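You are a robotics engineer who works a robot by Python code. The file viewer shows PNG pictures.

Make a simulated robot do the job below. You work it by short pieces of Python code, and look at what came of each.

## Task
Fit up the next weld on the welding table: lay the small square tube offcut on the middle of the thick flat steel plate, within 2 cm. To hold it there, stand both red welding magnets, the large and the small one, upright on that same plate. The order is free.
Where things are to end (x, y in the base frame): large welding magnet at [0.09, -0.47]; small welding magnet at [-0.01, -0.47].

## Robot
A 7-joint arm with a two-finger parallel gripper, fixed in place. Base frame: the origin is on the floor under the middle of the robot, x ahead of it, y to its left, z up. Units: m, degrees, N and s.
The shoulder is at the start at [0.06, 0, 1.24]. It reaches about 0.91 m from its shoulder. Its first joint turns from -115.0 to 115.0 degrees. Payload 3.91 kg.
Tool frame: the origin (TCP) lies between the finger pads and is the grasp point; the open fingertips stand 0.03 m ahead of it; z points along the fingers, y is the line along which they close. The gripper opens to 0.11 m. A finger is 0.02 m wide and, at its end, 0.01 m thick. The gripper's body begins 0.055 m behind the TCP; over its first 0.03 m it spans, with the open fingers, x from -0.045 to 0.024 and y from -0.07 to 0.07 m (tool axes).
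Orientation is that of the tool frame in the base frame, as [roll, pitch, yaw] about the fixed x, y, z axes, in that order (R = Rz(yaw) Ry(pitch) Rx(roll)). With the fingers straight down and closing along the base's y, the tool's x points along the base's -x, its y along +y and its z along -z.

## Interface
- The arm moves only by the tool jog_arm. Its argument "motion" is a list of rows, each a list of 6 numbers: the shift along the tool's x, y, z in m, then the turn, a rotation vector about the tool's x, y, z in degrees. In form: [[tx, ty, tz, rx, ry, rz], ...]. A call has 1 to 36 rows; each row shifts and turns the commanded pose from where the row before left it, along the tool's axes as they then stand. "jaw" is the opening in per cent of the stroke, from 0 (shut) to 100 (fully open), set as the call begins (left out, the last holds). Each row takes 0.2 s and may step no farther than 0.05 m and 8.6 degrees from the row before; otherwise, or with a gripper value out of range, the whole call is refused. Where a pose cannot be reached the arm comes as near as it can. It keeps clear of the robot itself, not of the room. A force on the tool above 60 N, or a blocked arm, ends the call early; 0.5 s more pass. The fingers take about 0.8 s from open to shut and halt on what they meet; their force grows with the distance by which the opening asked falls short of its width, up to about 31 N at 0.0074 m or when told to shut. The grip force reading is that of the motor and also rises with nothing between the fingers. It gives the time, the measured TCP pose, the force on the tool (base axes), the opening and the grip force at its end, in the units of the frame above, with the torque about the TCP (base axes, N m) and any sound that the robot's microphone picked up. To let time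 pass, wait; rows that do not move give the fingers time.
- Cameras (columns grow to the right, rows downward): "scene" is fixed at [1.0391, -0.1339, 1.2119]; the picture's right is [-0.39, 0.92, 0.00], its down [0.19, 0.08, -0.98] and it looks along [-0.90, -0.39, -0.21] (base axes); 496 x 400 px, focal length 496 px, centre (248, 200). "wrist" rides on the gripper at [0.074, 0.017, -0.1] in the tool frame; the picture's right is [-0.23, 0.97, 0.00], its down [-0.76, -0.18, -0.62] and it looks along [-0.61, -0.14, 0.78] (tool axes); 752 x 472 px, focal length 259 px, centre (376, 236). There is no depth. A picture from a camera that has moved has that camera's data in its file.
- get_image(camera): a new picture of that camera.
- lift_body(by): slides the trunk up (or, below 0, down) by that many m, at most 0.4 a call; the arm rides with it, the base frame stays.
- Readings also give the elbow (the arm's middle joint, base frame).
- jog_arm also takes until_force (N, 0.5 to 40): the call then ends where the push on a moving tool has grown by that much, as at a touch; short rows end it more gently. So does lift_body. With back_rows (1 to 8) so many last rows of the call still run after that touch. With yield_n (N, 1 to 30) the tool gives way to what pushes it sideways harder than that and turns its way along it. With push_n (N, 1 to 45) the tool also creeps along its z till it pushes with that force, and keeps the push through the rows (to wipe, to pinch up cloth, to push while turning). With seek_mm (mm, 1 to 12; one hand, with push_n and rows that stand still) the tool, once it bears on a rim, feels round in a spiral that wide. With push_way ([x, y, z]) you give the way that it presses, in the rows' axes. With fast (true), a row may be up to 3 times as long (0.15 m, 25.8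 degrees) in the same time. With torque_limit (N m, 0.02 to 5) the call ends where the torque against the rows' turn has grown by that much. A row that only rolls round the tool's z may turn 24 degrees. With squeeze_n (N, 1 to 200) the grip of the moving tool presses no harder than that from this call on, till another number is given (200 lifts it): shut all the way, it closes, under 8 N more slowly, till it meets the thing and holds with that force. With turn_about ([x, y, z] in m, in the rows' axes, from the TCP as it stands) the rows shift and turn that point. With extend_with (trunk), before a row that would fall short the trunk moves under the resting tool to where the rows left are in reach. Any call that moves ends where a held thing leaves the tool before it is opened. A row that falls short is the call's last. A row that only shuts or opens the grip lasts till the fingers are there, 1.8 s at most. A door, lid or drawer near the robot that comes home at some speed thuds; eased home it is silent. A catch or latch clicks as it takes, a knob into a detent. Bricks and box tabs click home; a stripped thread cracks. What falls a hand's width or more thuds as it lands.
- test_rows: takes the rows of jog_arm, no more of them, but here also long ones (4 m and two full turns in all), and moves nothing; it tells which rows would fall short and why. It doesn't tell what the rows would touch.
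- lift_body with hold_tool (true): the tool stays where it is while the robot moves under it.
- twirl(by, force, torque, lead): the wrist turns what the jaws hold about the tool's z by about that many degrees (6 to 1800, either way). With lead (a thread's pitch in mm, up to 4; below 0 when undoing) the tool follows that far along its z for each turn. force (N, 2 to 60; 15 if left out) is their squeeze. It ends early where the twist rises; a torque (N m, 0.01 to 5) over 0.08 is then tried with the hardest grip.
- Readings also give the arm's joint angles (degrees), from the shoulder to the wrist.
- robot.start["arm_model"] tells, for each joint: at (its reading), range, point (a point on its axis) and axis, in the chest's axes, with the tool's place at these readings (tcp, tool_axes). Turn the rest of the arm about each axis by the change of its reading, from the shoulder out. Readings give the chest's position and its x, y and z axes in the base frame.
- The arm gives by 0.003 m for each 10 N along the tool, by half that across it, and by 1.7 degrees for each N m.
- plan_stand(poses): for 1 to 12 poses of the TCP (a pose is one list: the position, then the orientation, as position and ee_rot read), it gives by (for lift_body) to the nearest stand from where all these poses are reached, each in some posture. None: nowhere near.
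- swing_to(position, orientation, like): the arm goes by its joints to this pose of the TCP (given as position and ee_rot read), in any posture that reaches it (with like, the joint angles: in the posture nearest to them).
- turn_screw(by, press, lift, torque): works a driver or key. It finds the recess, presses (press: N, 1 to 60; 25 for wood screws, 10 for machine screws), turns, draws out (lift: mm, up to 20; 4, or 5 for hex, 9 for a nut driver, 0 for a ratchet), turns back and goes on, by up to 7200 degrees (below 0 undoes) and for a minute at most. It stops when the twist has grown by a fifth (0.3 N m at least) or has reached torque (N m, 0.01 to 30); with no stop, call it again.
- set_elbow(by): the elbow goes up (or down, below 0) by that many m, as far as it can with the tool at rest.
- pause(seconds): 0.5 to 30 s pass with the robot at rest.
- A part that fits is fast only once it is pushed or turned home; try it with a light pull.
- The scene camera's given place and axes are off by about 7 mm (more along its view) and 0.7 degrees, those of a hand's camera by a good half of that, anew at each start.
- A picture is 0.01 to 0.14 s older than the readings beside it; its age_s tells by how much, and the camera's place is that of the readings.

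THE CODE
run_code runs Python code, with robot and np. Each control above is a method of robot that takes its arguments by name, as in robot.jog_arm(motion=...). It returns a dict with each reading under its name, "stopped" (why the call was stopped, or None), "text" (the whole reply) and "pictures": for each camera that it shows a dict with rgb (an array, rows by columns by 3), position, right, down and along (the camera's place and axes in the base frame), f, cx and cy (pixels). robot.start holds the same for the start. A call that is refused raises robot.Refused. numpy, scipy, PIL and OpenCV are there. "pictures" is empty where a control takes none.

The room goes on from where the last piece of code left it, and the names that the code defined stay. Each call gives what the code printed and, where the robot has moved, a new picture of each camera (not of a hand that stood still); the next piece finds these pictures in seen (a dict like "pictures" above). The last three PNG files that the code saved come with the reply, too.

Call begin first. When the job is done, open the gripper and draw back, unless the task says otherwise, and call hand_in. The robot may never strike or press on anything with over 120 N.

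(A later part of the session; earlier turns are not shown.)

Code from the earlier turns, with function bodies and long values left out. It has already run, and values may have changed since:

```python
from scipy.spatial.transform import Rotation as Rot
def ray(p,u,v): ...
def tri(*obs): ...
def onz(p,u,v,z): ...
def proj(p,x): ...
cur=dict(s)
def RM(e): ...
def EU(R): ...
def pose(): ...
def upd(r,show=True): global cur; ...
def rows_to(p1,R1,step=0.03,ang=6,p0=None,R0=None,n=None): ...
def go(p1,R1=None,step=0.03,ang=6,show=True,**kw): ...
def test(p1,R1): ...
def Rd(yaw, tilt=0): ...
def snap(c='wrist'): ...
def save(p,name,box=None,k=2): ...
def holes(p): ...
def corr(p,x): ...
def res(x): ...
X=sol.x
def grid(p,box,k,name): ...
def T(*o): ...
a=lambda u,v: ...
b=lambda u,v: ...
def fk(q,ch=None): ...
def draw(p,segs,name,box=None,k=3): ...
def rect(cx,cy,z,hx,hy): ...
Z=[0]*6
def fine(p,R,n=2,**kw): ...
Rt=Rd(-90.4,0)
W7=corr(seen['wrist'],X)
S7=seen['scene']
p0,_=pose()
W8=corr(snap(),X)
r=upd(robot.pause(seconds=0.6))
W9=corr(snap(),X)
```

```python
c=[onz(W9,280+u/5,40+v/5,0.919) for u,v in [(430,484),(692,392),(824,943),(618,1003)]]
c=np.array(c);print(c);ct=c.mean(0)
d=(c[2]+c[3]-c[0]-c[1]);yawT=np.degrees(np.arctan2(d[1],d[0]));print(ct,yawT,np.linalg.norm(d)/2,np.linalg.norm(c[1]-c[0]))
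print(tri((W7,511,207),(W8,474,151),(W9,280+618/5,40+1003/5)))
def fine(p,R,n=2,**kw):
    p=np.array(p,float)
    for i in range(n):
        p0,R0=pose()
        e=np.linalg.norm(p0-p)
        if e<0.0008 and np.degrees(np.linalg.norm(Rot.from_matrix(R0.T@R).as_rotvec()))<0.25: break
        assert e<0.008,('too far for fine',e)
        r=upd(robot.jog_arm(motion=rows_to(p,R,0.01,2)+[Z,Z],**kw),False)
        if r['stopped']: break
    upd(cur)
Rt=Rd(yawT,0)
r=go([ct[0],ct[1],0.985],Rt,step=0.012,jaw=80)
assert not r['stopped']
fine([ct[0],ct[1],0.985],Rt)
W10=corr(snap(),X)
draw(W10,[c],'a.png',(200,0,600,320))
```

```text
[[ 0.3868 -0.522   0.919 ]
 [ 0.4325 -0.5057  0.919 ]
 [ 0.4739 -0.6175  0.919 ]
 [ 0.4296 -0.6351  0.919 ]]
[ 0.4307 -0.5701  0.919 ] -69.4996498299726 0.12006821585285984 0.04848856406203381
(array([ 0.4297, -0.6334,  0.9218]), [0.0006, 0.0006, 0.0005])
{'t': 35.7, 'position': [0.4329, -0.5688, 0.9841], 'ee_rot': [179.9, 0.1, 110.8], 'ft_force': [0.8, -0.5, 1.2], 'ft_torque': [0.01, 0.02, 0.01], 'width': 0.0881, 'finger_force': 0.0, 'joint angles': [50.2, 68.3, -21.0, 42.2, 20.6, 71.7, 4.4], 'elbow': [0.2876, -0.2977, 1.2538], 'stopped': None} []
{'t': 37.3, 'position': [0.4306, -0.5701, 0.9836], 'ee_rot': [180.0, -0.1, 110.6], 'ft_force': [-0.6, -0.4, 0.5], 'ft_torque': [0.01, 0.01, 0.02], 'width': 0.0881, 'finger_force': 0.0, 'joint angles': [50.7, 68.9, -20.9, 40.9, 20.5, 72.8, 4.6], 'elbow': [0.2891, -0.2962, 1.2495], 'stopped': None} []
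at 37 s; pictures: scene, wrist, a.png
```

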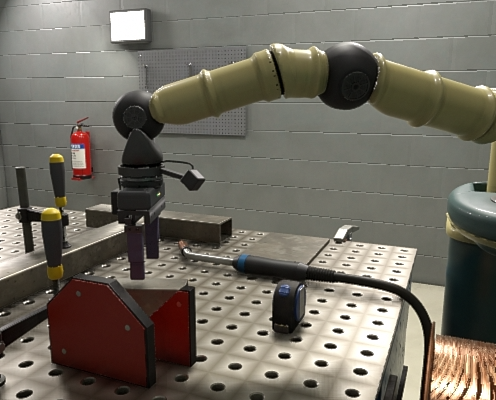

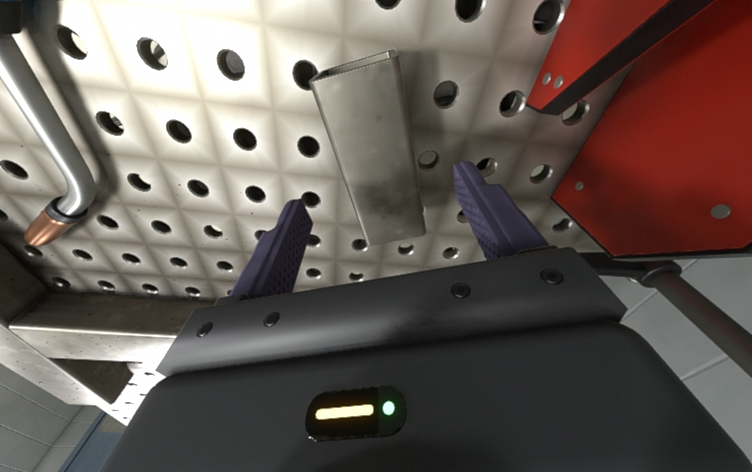

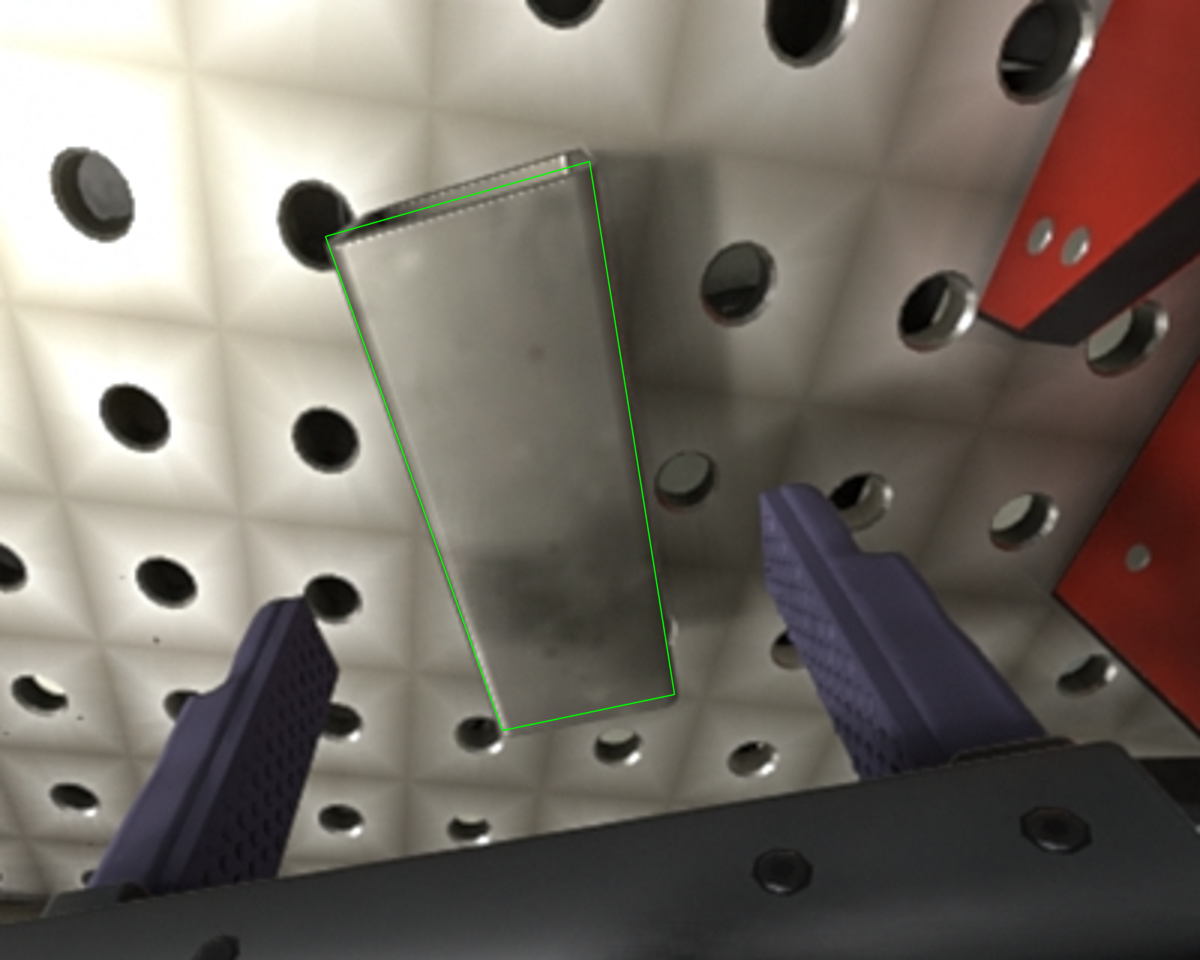

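```python
pt=np.array([0.431,-0.571,0.908])
r=go([pt[0],pt[1],0.957],Rt,step=0.008,until_force=6)
r=upd(robot.pause(seconds=0.8))
W11=corr(snap(),X)
draw(W11,[c],'a.png',(200,0,600,320))
```

```text
{'t': 38.7, 'position': [0.43, -0.5721, 0.9569], 'ee_rot': [180.0, 0.0, 110.6], 'ft_force': [0.3, -1.1, 0.8], 'ft_torque': [-0.02, 0.0, -0.02], 'width': 0.0881, 'finger_force': 0.1, 'joint angles': [50.7, 70.8, -20.5, 41.6, 20.7, 70.1, 4.3], 'elbow': [0.2889, -0.3005, 1.2356], 'stopped': None} []
{'t': 39.5, 'position': [0.4297, -0.5721, 0.957], 'ee_rot': [180.0, 0.0, 110.6], 'ft_force': [0.0, 0.4, -0.3], 'ft_torque': [0.03, 0.01, 0.01], 'width': 0.0881, 'finger_force': 0.0, 'joint angles': [50.7, 70.8, -20.5, 41.6, 20.7, 70.2, 4.3], 'elbow': [0.2889, -0.3005, 1.2356], 'stopped': None} []
at 40 s; pictures: scene, wrist, a.png
```

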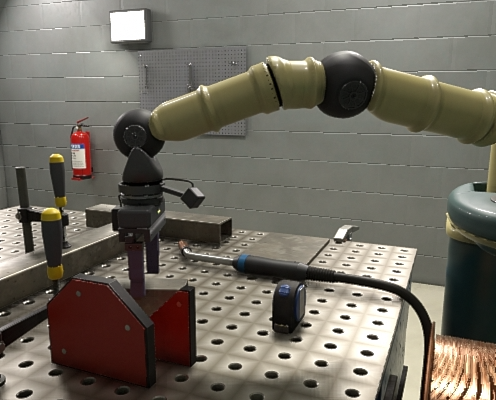

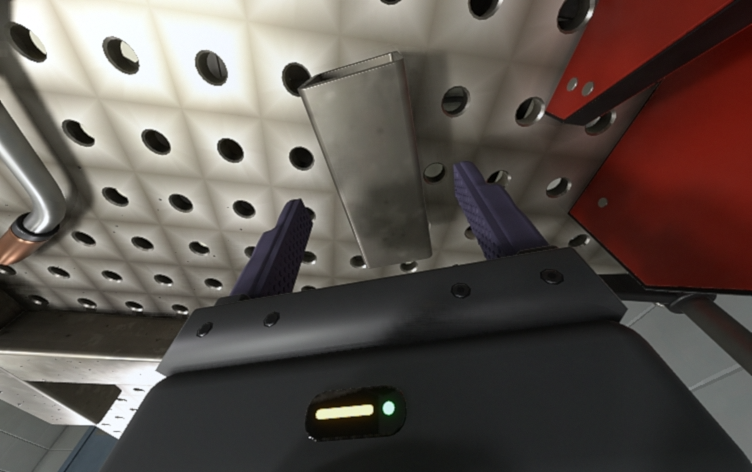

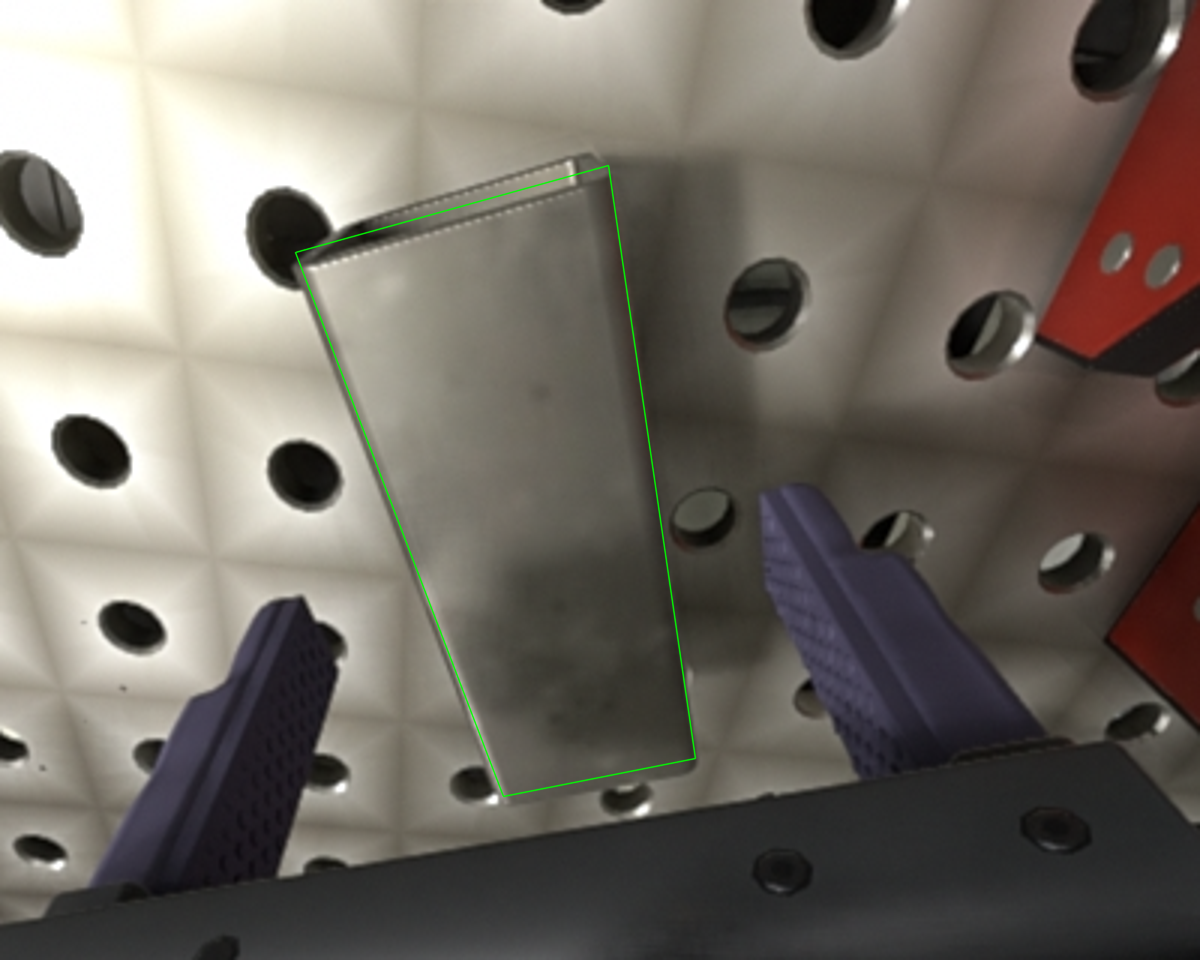

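```python
pt=np.array([0.4305,-0.572,0.910])
r=go(pt,Rt,step=0.008,until_force=6)
if not r['stopped']:
    r=upd(robot.jog_arm(motion=[Z]*7,jaw=0))
    r=upd(robot.pause(seconds=0.6))
```

```text
{'t': 41.8, 'position': [0.4317, -0.5722, 0.9107], 'ee_rot': [180.0, 0.0, 110.6], 'ft_force': [0.3, -0.3, -0.4], 'ft_torque': [0.02, 0.02, 0.02], 'width': 0.0881, 'finger_force': 0.2, 'joint angles': [51.0, 75.1, -19.9, 40.3, 21.0, 67.0, 4.6], 'elbow': [0.2934, -0.3049, 1.211], 'stopped': None} []
{'t': 43.8, 'position': [0.4323, -0.5724, 0.9125], 'ee_rot': [-180.0, -0.1, 110.2], 'ft_force': [0.0, 0.9, 2.4], 'ft_torque': [0.34, 0.23, 0.0], 'width': 0.0497, 'finger_force': 31.1, 'joint angles': [50.9, 75.1, -20.0, 40.2, 21.0, 67.1, 5.0], 'elbow': [0.2934, -0.3049, 1.211], 'stopped': None} []
{'t': 44.4, 'position': [0.4323, -0.5723, 0.9125], 'ee_rot': [-180.0, -0.1, 110.2], 'ft_force': [0.0, 0.1, 0.4], 'ft_torque': [-0.27, -0.08, -0.06], 'width': 0.0497, 'finger_force': 30.7, 'joint angles': [50.9, 75.1, -20.0, 40.2, 21.1, 67.0, 5.0], 'elbow': [0.2934, -0.3049, 1.211], 'stopped': None} []
at 44 s; pictures: scene, wrist
```

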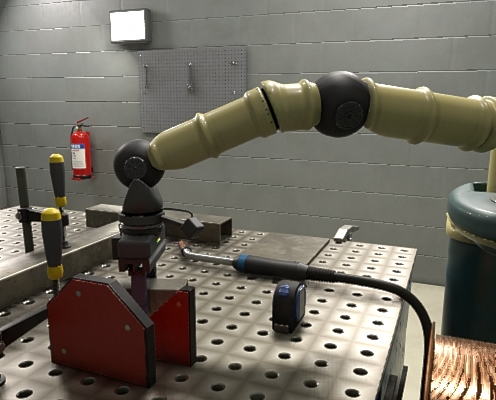

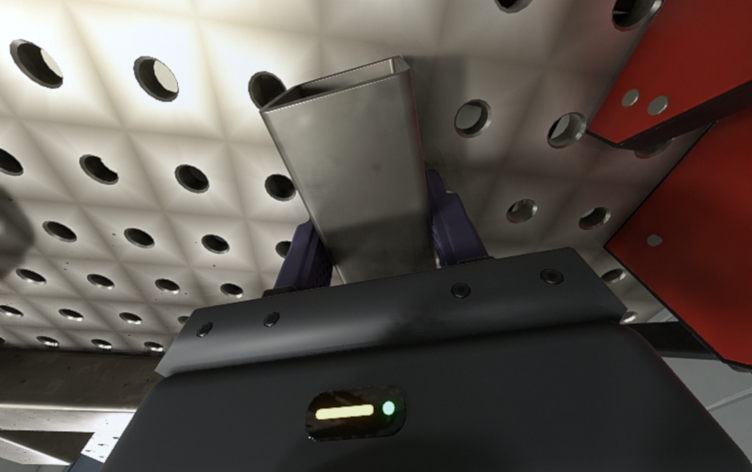

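```python
p0,_=pose()
r=go([p0[0]-0.005,p0[1],1.03],Rt,step=0.012)
assert not r['stopped']
r=upd(robot.pause(seconds=0.6))
W12=corr(snap(),X);save(W12,'a.png',(200,0,600,320),2)
assert r['width']>0.045
test([0.032,-0.47,1.02],Rd(-90,0))
r=go([0.032,-0.47,1.02],Rd(-90,0),step=0.022)
assert not r['stopped']
r=go([0.032,-0.47,0.97],Rd(-90,0),step=0.012)
fine([0.032,-0.47,0.97],Rd(-90,0))
W13=corr(snap(),X)
draw(W13,[rect(0.03,-0.47,0.881,0.1,0.075)],'b.png',(0,0,752,330),2)
```

```text
{'t': 46.9, 'position': [0.4282, -0.5713, 1.0276], 'ee_rot': [-179.9, -0.2, 110.8], 'ft_force': [0.8, -0.7, -4.8], 'ft_torque': [-0.02, -0.04, 0.02], 'width': 0.0497, 'finger_force': 31.1, 'joint angles': [51.3, 66.3, -20.4, 38.4, 19.1, 77.6, 5.1], 'elbow': [0.28, -0.2962, 1.2672], 'stopped': None} []
{'t': 47.5, 'position': [0.4283, -0.5708, 1.0276], 'ee_rot': [-179.9, -0.2, 110.8], 'ft_force': [0.4, 0.0, -5.6], 'ft_torque': [-0.02, -0.03, 0.0], 'width': 0.0497, 'finger_force': 31.1, 'joint angles': [51.3, 66.1, -20.4, 38.7, 19.1, 77.4, 5.1], 'elbow': [0.2813, -0.2993, 1.2668], 'stopped': None} []
every row is in reach
{'t': 51.7, 'position': [0.032, -0.4711, 1.0178], 'ee_rot': [179.6, 0.2, 90.2], 'ft_force': [-0.4, 0.6, -4.0], 'ft_torque': [-0.02, -0.04, 0.02], 'width': 0.0497, 'finger_force': 30.7, 'joint angles': [74.6, 36.5, -26.4, 107.8, 24.5, 41.0, -25.3], 'elbow': [0.1112, -0.252, 1.4368], 'stopped': None} []
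{'t': 53.0, 'position': [0.0288, -0.4703, 0.9721], 'ee_rot': [-179.7, 0.1, 89.6], 'ft_force': [0.4, 0.2, -5.0], 'ft_torque': [0.02, -0.01, 0.04], 'width': 0.0497, 'finger_force': 31.3, 'joint angles': [76.5, 41.2, -23.9, 109.3, 27.1, 34.9, -27.1], 'elbow': [0.1104, -0.2781, 1.412], 'stopped': None} []
{'t': 54.3, 'position': [0.0335, -0.4693, 0.9703], 'ee_rot': [-180.0, -0.1, 90.1], 'ft_force': [0.5, -0.6, -4.5], 'ft_torque': [-0.04, -0.03, 0.01], 'width': 0.0497, 'finger_force': 31.3, 'joint angles': [76.5, 41.5, -23.3, 109.0, 27.3, 35.2, -27.4], 'elbow': [0.1104, -0.2791, 1.4123], 'stopped': None} []
at 54 s; pictures: scene, wrist, a.png, b.png
```

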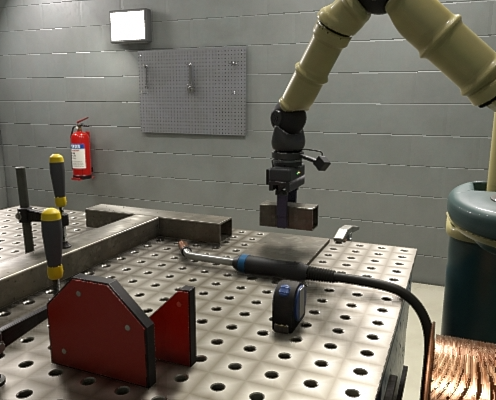

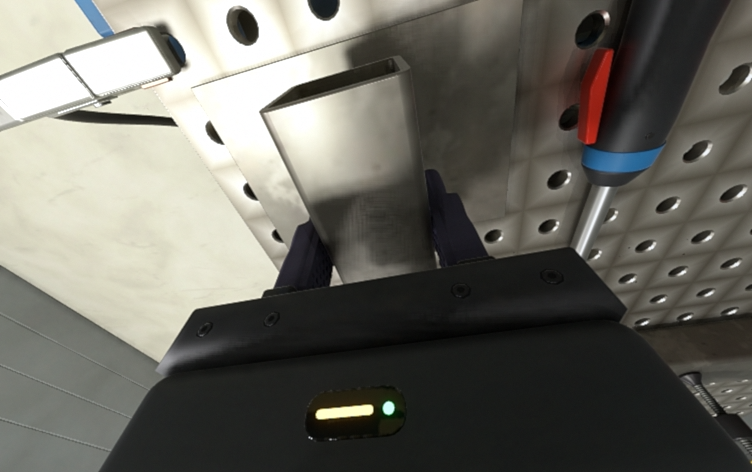

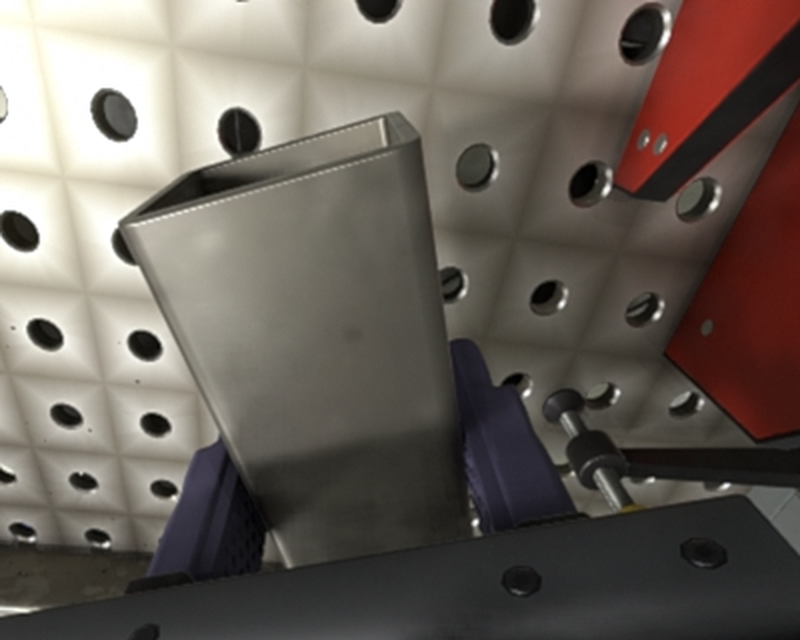

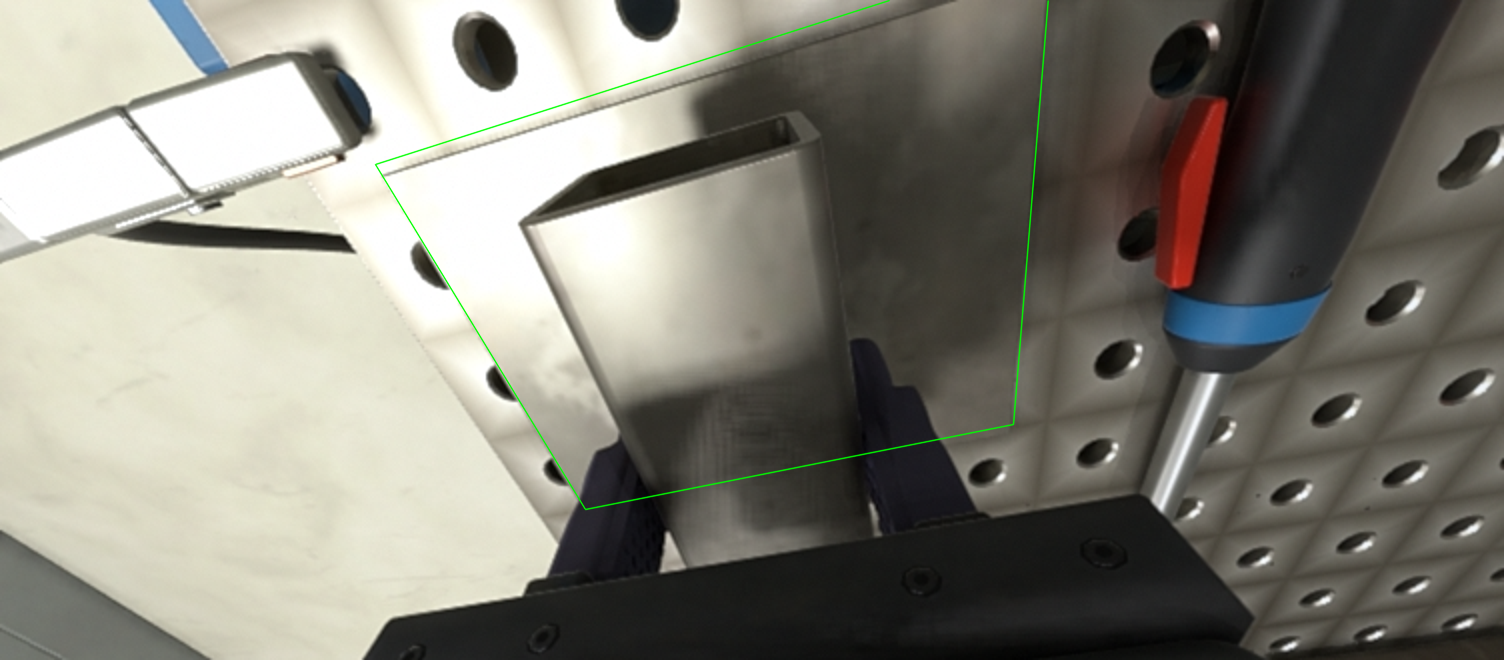

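```python
R0_=Rd(-90,0)
r=go([0.034,-0.472,0.937],R0_,step=0.008,until_force=6)
assert not r['stopped']
fine([0.034,-0.472,0.937],R0_)
r=upd(robot.jog_arm(motion=[[0,0,0.002,0,0,0]]*12,until_force=5))
r=upd(robot.pause(seconds=0.8))
```

```text
{'t': 56.2, 'position': [0.0354, -0.4717, 0.9356], 'ee_rot': [-180.0, -0.1, 90.1], 'ft_force': [0.2, -0.6, -5.0], 'ft_torque': [-0.02, 0.02, 0.02], 'width': 0.0497, 'finger_force': 30.6, 'joint angles': [78.2, 45.5, -20.6, 108.9, 29.4, 31.0, -28.8], 'elbow': [0.1071, -0.299, 1.3909], 'stopped': None} []
{'t': 57.6, 'position': [0.0343, -0.472, 0.9367], 'ee_rot': [179.8, 0.4, 89.5], 'ft_force': [-1.0, -0.5, -4.6], 'ft_torque': [-0.01, 0.03, 0.01], 'width': 0.0497, 'finger_force': 31.4, 'joint angles': [78.5, 45.1, -20.4, 109.3, 29.8, 30.5, -29.0], 'elbow': [0.1069, -0.2976, 1.3927], 'stopped': None} []
{'t': 60.0, 'position': [0.0331, -0.4712, 0.9222], 'ee_rot': [179.7, -0.1, 89.6], 'ft_force': [-0.2, -0.7, -5.1], 'ft_torque': [0.0, 0.0, 0.01], 'width': 0.0497, 'finger_force': 31.2, 'joint angles': [79.1, 46.8, -19.6, 108.9, 30.3, 29.4, -29.3], 'elbow': [0.1041, -0.3068, 1.3828], 'stopped': "stopped in row 9: the force on the tool changed by as much as was asked; the commanded pose now lies on the row's line, as far along as the tool got"} []
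{'t': 60.8, 'position': [0.0332, -0.4713, 0.9222], 'ee_rot': [179.7, -0.1, 89.6], 'ft_force': [0.2, -0.2, -5.5], 'ft_torque': [-0.02, 0.0, 0.02], 'width': 0.0497, 'finger_force': 31.4, 'joint angles': [79.1, 46.8, -19.6, 108.9, 30.3, 29.4, -29.3], 'elbow': [0.1041, -0.3068, 1.3828], 'stopped': None} []
at 61 s; pictures: scene, wrist
```

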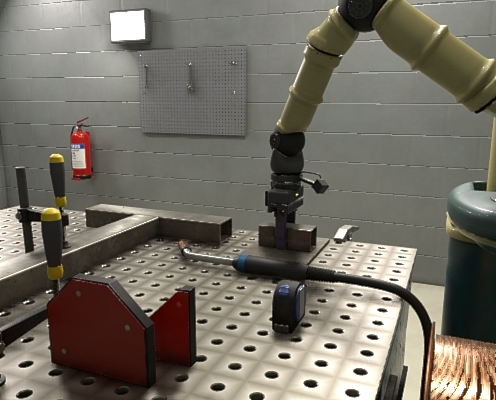

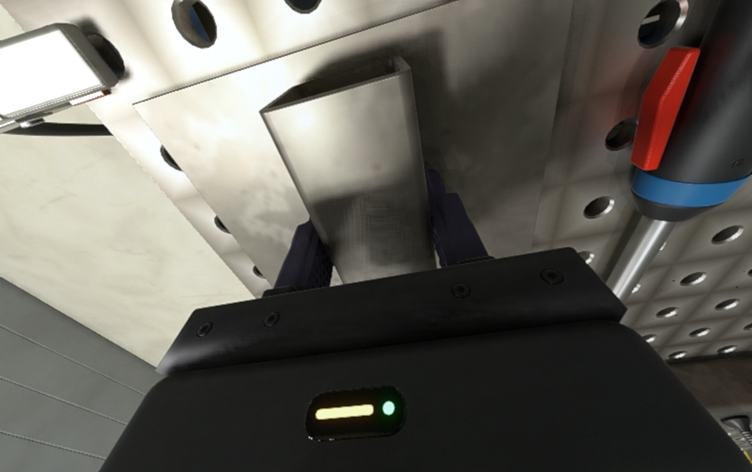

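```python
r=upd(robot.jog_arm(motion=[[0,0,0.001,0,0,0]]*2+[Z]*4))
if r['ft_force'][2]<-3:
    r=upd(robot.jog_arm(motion=[[0,0,0.001,0,0,0]]+[Z]*4))
if r['ft_force'][2]>-3:
    r=upd(robot.jog_arm(motion=[Z]*5,jaw=70))
    p0,_=pose()
    r=go([p0[0],p0[1],0.99],R0_,step=0.012)
    r=go([0.04,-0.48,1.08],Rd(-90,10),step=0.02)
    r=upd(robot.pause(seconds=0.6))
    W14=corr(snap(),X)
    draw(W14,[rect(0.03,-0.47,0.881,0.1,0.075),rect(0.033,-0.471,0.93,0.025,0.06)],'b.png',(150,0,600,300),3)
```

```text
{'t': 62.0, 'position': [0.0328, -0.4707, 0.9221], 'ee_rot': [180.0, 0.1, 89.6], 'ft_force': [-0.2, 2.5, 2.3], 'ft_torque': [-0.39, 0.02, 0.01], 'width': 0.0497, 'finger_force': 31.2, 'joint angles': [79.0, 46.9, -19.7, 108.9, 30.2, 29.3, -29.2], 'elbow': [0.1061, -0.3055, 1.3839], 'stopped': None} []
{'t': 63.8, 'position': [0.0329, -0.4707, 0.9219], 'ee_rot': [179.9, 0.1, 89.6], 'ft_force': [0.2, -0.2, 1.5], 'ft_torque': [0.03, 0.01, 0.0], 'width': 0.0766, 'finger_force': 0.1, 'joint angles': [79.2, 46.9, -19.5, 109.0, 30.3, 29.2, -29.4], 'elbow': [0.1034, -0.3073, 1.3834], 'stopped': None} []
{'t': 65.4, 'position': [0.0334, -0.4709, 0.9871], 'ee_rot': [179.8, 0.2, 90.1], 'ft_force': [-0.7, 0.2, -1.2], 'ft_torque': [-0.02, 0.02, 0.05], 'width': 0.0766, 'finger_force': 0.1, 'joint angles': [76.0, 39.7, -24.1, 108.5, 25.9, 37.0, -26.2], 'elbow': [0.1114, -0.2721, 1.4199], 'stopped': None} []
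{'t': 66.9, 'position': [0.04, -0.4788, 1.0829], 'ee_rot': [-179.5, -9.7, 89.9], 'ft_force': [0.3, 0.4, 0.0], 'ft_torque': [0.03, -0.02, 0.02], 'width': 0.0766, 'finger_force': 0.1, 'joint angles': [72.3, 36.4, -29.9, 94.6, 17.1, 63.9, -17.5], 'elbow': [0.1211, -0.2497, 1.4365], 'stopped': None} []
{'t': 67.5, 'position': [0.04, -0.4784, 1.0825], 'ee_rot': [-179.5, -9.7, 90.0], 'ft_force': [-0.6, 0.4, -0.2], 'ft_torque': [-0.01, 0.02, 0.01], 'width': 0.0766, 'finger_force': 0.1, 'joint angles': [72.3, 36.5, -29.8, 94.6, 17.1, 63.8, -17.6], 'elbow': [0.1221, -0.2512, 1.4389], 'stopped': None} []
at 67 s; pictures: scene, wrist, b.png
```

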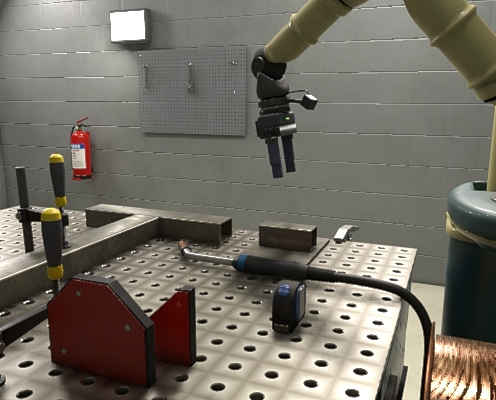

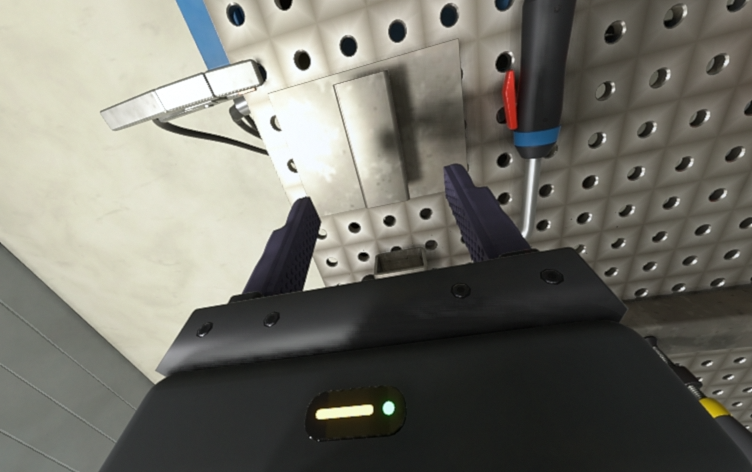

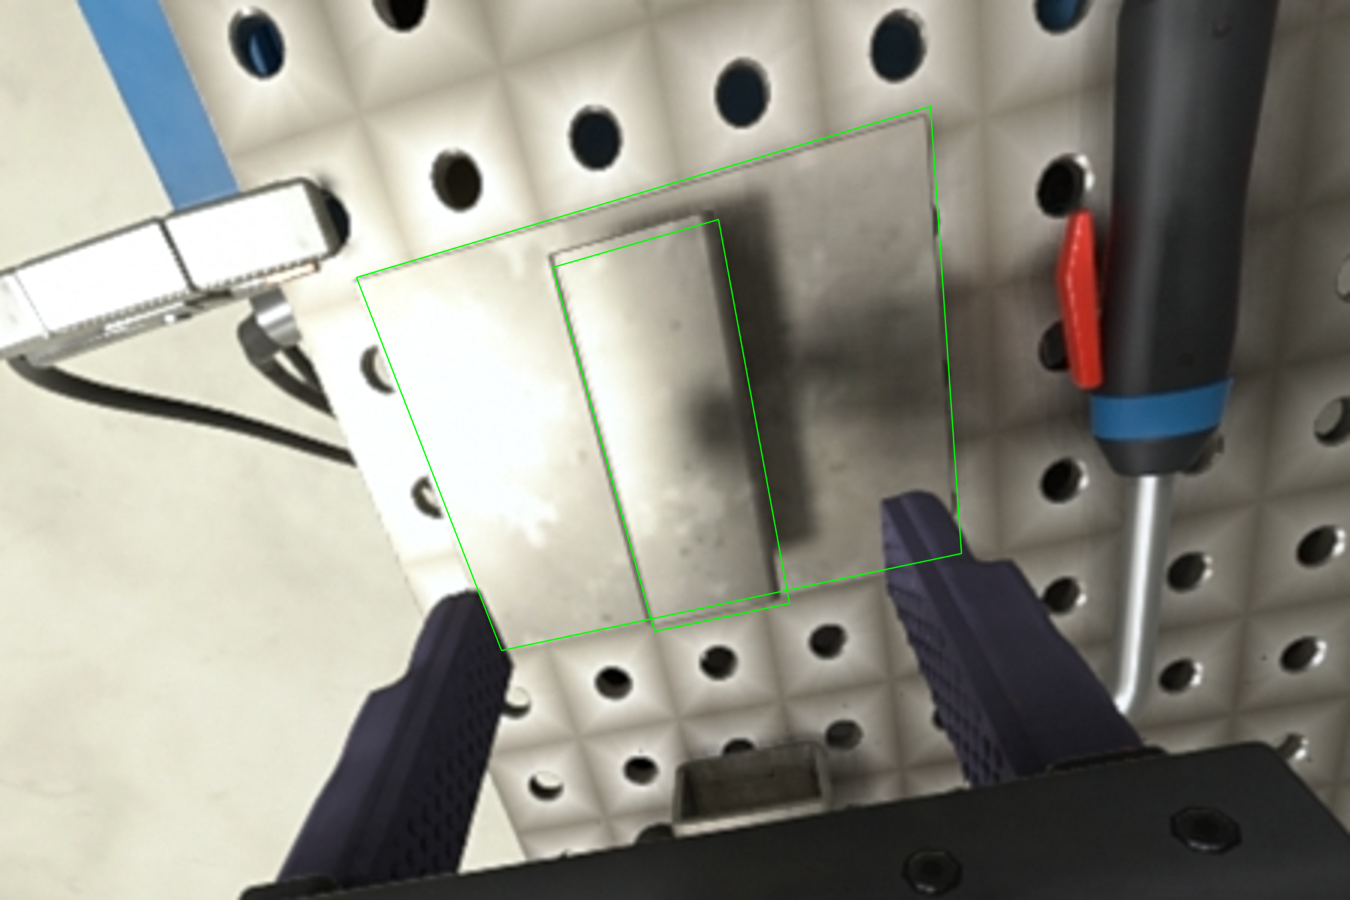

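```python
Rs=Rd(-90.5,0)
test([0.5425,-0.454,1.06],Rs)
r=go([0.5425,-0.454,1.06],Rs,step=0.025,jaw=38)
assert not r['stopped']
r=go([0.5425,-0.454,1.025],Rs,step=0.01)
fine([0.5425,-0.454,1.025],Rs)
W15=corr(snap(),X)
def prism(prof,x0,x1,dx=0,dy=0,dz=0,yaw=0,yc=-0.5):
    f=lambda x:[[x+dx-np.tan(np.radians(yaw))*(y-yc),y+dy,z+dz] for y,z in prof]
    return [f(x0),f(x1)]
sm=[(-0.428,0.871),(-0.428,0.976),(-0.441,0.976),(-0.525,0.893),(-0.525,0.871)]
lg=[(-0.451,0.871),(-0.451,0.947),(-0.50,0.998),(-0.553,0.998),(-0.597,0.957),(-0.597,0.871)]
draw(W15,prism(sm,0.5345,0.5505,yaw=-0.5,yc=-0.454)+prism(lg,0.594,0.612,yaw=-1.1,yc=-0.525),'a.png',(250,0,650,320))
```

```text
every row is in reach
{'t': 72.2, 'position': [0.5417, -0.4547, 1.0598], 'ee_rot': [179.8, -0.2, 89.5], 'ft_force': [0.0, 0.4, 0.7], 'ft_torque': [0.01, -0.05, 0.04], 'width': 0.0418, 'finger_force': 0.0, 'joint angles': [35.0, 60.9, -24.5, 45.7, 22.1, 76.8, 37.7], 'elbow': [0.3402, -0.2164, 1.3027], 'stopped': None} []
{'t': 73.5, 'position': [0.5437, -0.4551, 1.0288], 'ee_rot': [179.7, -0.3, 89.6], 'ft_force': [-0.1, -0.1, -1.0], 'ft_torque': [0.0, 0.01, -0.02], 'width': 0.0418, 'finger_force': 0.0, 'joint angles': [34.7, 62.2, -24.0, 48.7, 22.4, 72.6, 37.0], 'elbow': [0.3458, -0.2155, 1.2952], 'stopped': None} []
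{'t': 75.1, 'position': [0.5439, -0.4541, 1.0238], 'ee_rot': [179.7, 0.1, 89.9], 'ft_force': [-0.4, -1.3, 0.3], 'ft_torque': [0.02, -0.03, -0.01], 'width': 0.0418, 'finger_force': 0.1, 'joint angles': [34.4, 62.2, -23.9, 49.6, 22.4, 71.5, 36.7], 'elbow': [0.3503, -0.2178, 1.2967], 'stopped': None} []
at 75 s; pictures: scene, wrist, a.png
```

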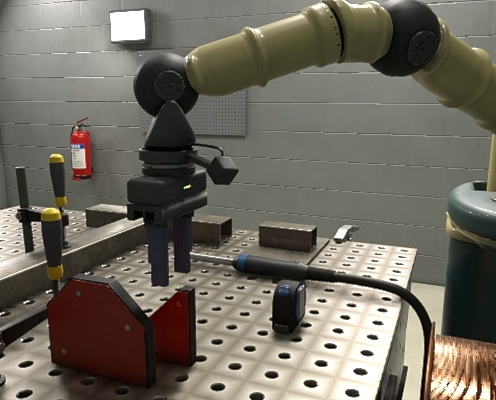

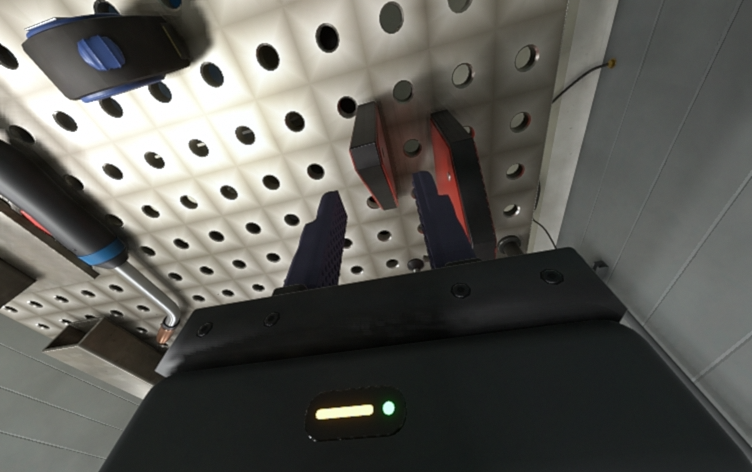

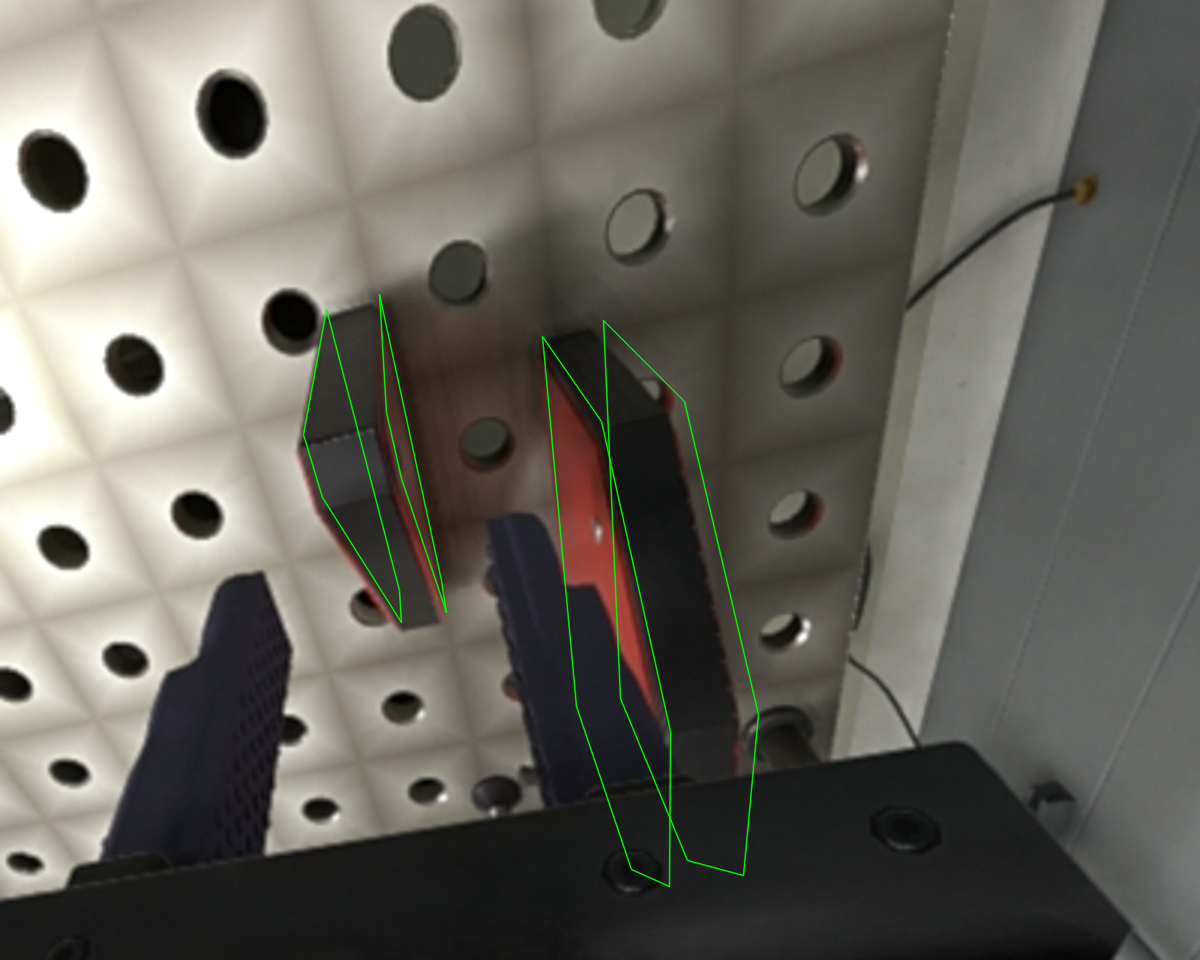

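```python
ps=np.array([0.5415,-0.455,0.959])
r=go(ps,Rs,step=0.008,until_force=5)
if not r['stopped']:
    fine(ps,Rs)
W16=corr(snap(),X)
draw(W16,prism(sm,0.5335,0.5495,dy=-0.002,yaw=-0.5,yc=-0.454),'a.png',(250,0,650,320))
```

```text
{'t': 78.1, 'position': [0.5408, -0.4546, 0.9572], 'ee_rot': [179.9, 0.0, 89.5], 'ft_force': [-0.3, -0.1, 0.6], 'ft_torque': [-0.03, 0.04, -0.02], 'width': 0.0418, 'finger_force': 0.1, 'joint angles': [34.5, 66.7, -22.9, 52.3, 23.2, 64.6, 36.1], 'elbow': [0.358, -0.2191, 1.2653], 'stopped': None} []
{'t': 79.6, 'position': [0.5428, -0.4561, 0.9576], 'ee_rot': [179.9, 0.0, 89.5], 'ft_force': [0.4, -0.8, -0.3], 'ft_torque': [0.0, 0.01, -0.03], 'width': 0.0418, 'finger_force': 0.0, 'joint angles': [34.6, 66.7, -22.9, 52.1, 23.1, 64.7, 36.1], 'elbow': [0.3578, -0.2226, 1.263], 'stopped': None} []
at 80 s; pictures: scene, wrist, a.png
```

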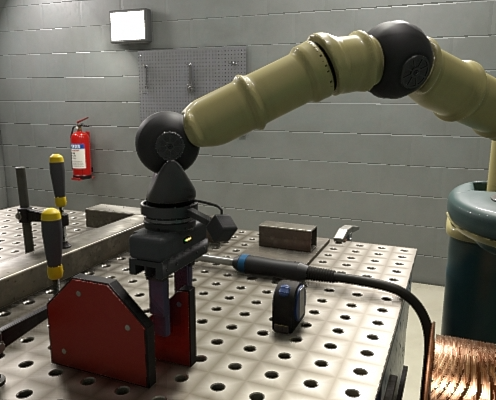

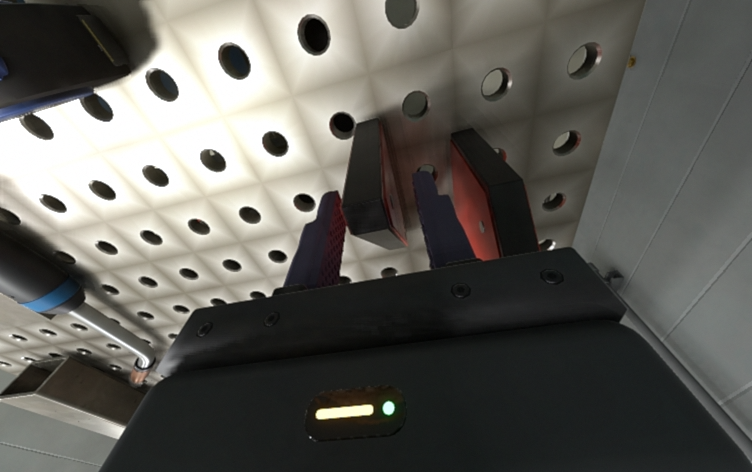

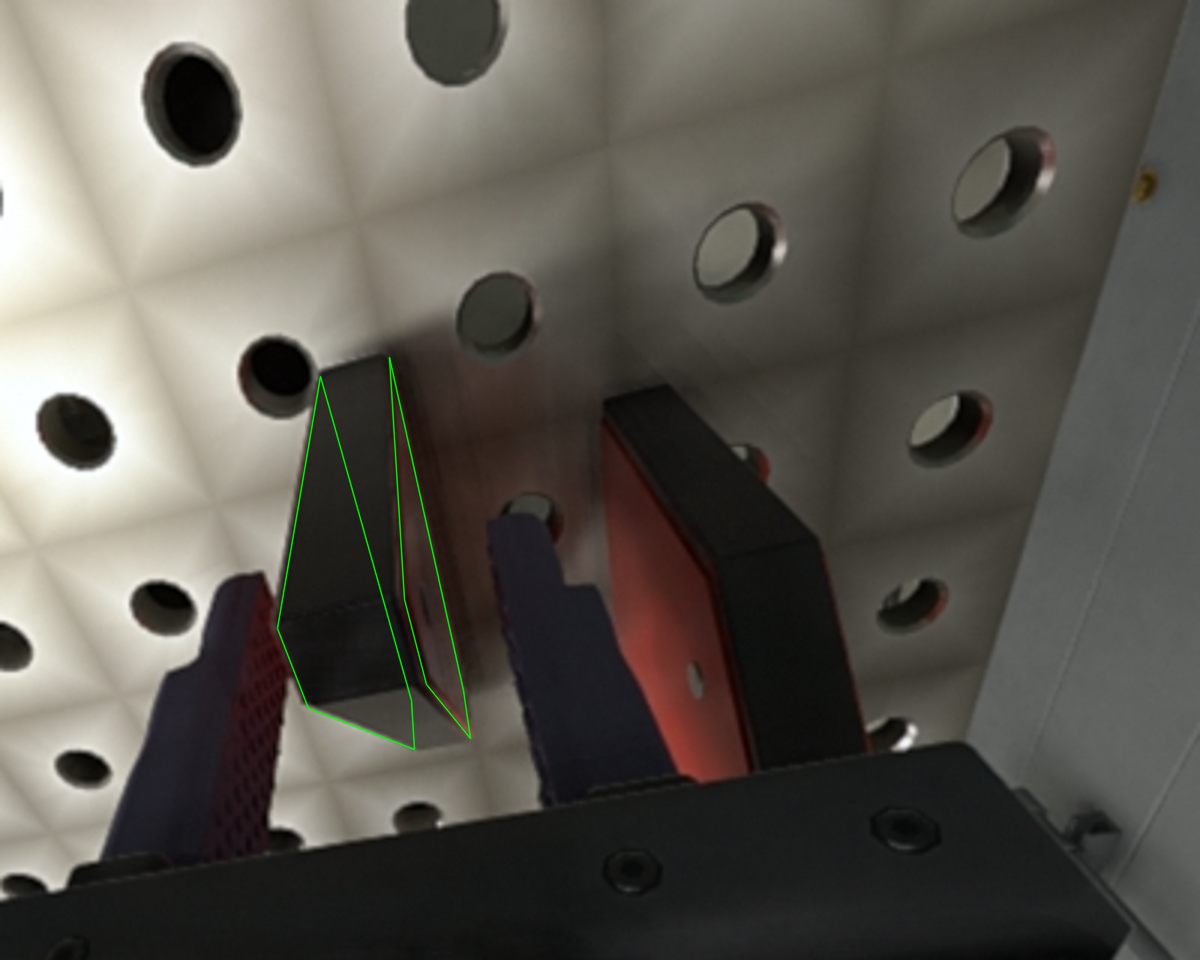

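```python
r=upd(robot.jog_arm(motion=[[0,-0.001,-0.0005,0,0,0]]+[Z]*3,jaw=22))
r=upd(robot.jog_arm(motion=[Z]*6,jaw=0))
pg_s=pose()
for i in range(4):
    r=upd(robot.jog_arm(motion=[[0,0,-0.0015,0,0,0]]*2+[Z]*3))
    if r['stopped']: break
```

```text
{'t': 80.4, 'position': [0.5411, -0.4559, 0.9594], 'ee_rot': [-179.7, 0.3, 89.5], 'ft_force': [-0.5, -0.1, 0.3], 'ft_torque': [-0.02, 0.02, -0.02], 'width': 0.0242, 'finger_force': 0.0, 'joint angles': [34.5, 66.6, -23.0, 52.3, 23.0, 64.8, 36.2], 'elbow': [0.3556, -0.2227, 1.2662], 'stopped': None} []
{'t': 82.0, 'position': [0.5427, -0.4548, 0.9592], 'ee_rot': [180.0, 0.3, 89.7], 'ft_force': [3.4, -0.6, -0.1], 'ft_torque': [-0.1, -0.27, 0.12], 'width': 0.0153, 'finger_force': 30.7, 'joint angles': [34.5, 66.6, -22.9, 52.3, 23.0, 64.6, 35.9], 'elbow': [0.3556, -0.2227, 1.2662], 'stopped': None} []
{'t': 83.1, 'position': [0.5427, -0.4548, 0.9592], 'ee_rot': [180.0, 0.3, 89.7], 'ft_force': [4.7, -2.4, -5.2], 'ft_torque': [-0.19, -0.29, 0.1], 'width': 0.0153, 'finger_force': 31.0, 'joint angles': [34.5, 66.4, -22.9, 52.6, 23.0, 64.4, 35.8], 'elbow': [0.3569, -0.2219, 1.2683], 'stopped': None} []
{'t': 84.2, 'position': [0.5427, -0.4548, 0.9592], 'ee_rot': [180.0, 0.3, 89.7], 'ft_force': [4.6, -3.9, -9.8], 'ft_torque': [-0.06, -0.12, 0.14], 'width': 0.0153, 'finger_force': 31.0, 'joint angles': [34.4, 66.3, -22.9, 52.9, 23.0, 64.3, 35.8], 'elbow': [0.36, -0.2211, 1.267], 'stopped': None} []
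{'t': 85.3, 'position': [0.5427, -0.4549, 0.9592], 'ee_rot': [-179.9, 0.3, 89.7], 'ft_force': [3.3, -3.1, -13.7], 'ft_torque': [-0.26, -0.41, 0.16], 'width': 0.0153, 'finger_force': 30.8, 'joint angles': [34.4, 66.2, -22.9, 53.1, 23.0, 64.2, 35.8], 'elbow': [0.3571, -0.2207, 1.2694], 'stopped': None} []
{'t': 86.4, 'position': [0.5398, -0.4541, 0.9716], 'ee_rot': [-179.7, 0.2, 89.5], 'ft_force': [-0.3, -1.0, -2.7], 'ft_torque': [0.0, -0.01, 0.01], 'width': 0.0153, 'finger_force': 31.0, 'joint angles': [34.4, 65.6, -23.2, 52.3, 22.7, 65.9, 36.4], 'elbow': [0.3531, -0.2195, 1.2719], 'stopped': None} []
at 86 s; pictures: scene, wrist
```

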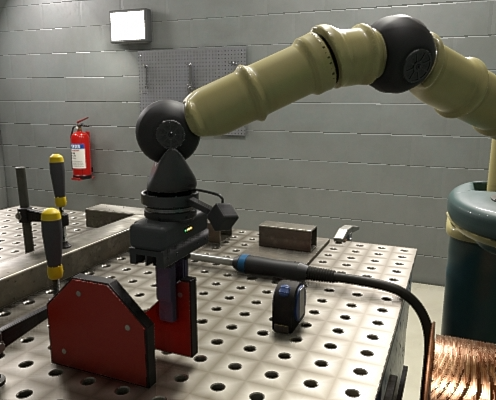

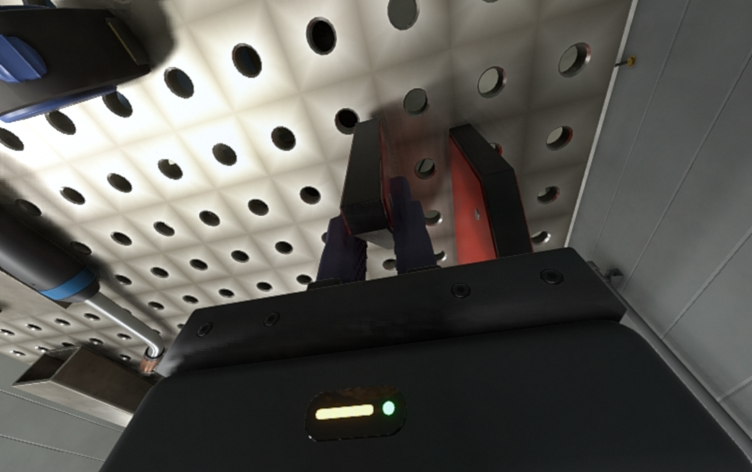

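```python
r=go([0.54,-0.454,1.09],Rs,step=0.012)
assert not r['stopped']
Rp=Rot.from_euler('z',0.4,degrees=True).as_matrix()@pg_s[1]
print(EU(Rp))
test([-0.01,-0.453,1.08],Rp)
r=go([-0.01,-0.453,1.08],Rp,step=0.022)
assert not r['stopped']
r=go([-0.01,-0.453,1.035],Rp,step=0.01)
fine([-0.01,-0.453,1.035],Rp)
W17=corr(snap(),X)
draw(W17,[rect(0.03,-0.47,0.88,0.1,0.075),rect(0.032,-0.469,0.93,0.025,0.06),rect(-0.01,-0.4765,0.88,0.008,0.0485)],'b.png',(150,0,600,300),3)
```

```text
{'t': 88.8, 'position': [0.5394, -0.4553, 1.09], 'ee_rot': [179.9, -0.1, 89.5], 'ft_force': [-0.1, -0.3, -2.9], 'ft_torque': [0.04, -0.01, -0.02], 'width': 0.0153, 'finger_force': 30.8, 'joint angles': [35.0, 59.3, -26.0, 43.7, 22.6, 80.4, 37.6], 'elbow': [0.3371, -0.2131, 1.3138], 'stopped': None} []
[180.    0.3  90.1]
every row is in reach
{'t': 94.3, 'position': [-0.008, -0.4492, 1.0757], 'ee_rot': [180.0, 0.5, 90.0], 'ft_force': [0.6, 0.3, -2.9], 'ft_torque': [0.02, 0.01, -0.02], 'width': 0.0153, 'finger_force': 30.7, 'joint angles': [76.8, 29.0, -29.4, 108.6, 19.3, 46.7, -26.4], 'elbow': [0.0914, -0.2162, 1.4672], 'stopped': None} []
{'t': 95.6, 'position': [-0.0108, -0.4559, 1.0369], 'ee_rot': [180.0, 0.5, 90.0], 'ft_force': [0.2, 0.3, -3.0], 'ft_torque': [0.01, -0.01, -0.01], 'width': 0.0153, 'finger_force': 30.5, 'joint angles': [79.0, 33.4, -27.0, 109.5, 22.2, 41.8, -28.8], 'elbow': [0.0897, -0.2397, 1.449], 'stopped': None} []
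{'t': 97.2, 'position': [-0.0101, -0.453, 1.0353], 'ee_rot': [-180.0, 0.3, 90.0], 'ft_force': [-0.8, -0.1, -2.7], 'ft_torque': [0.01, -0.01, -0.01], 'width': 0.0153, 'finger_force': 31.9, 'joint angles': [78.9, 33.2, -27.0, 110.1, 22.3, 41.4, -28.9], 'elbow': [0.0903, -0.2393, 1.4458], 'stopped': None} []
at 97 s; pictures: scene, wrist, b.png
```

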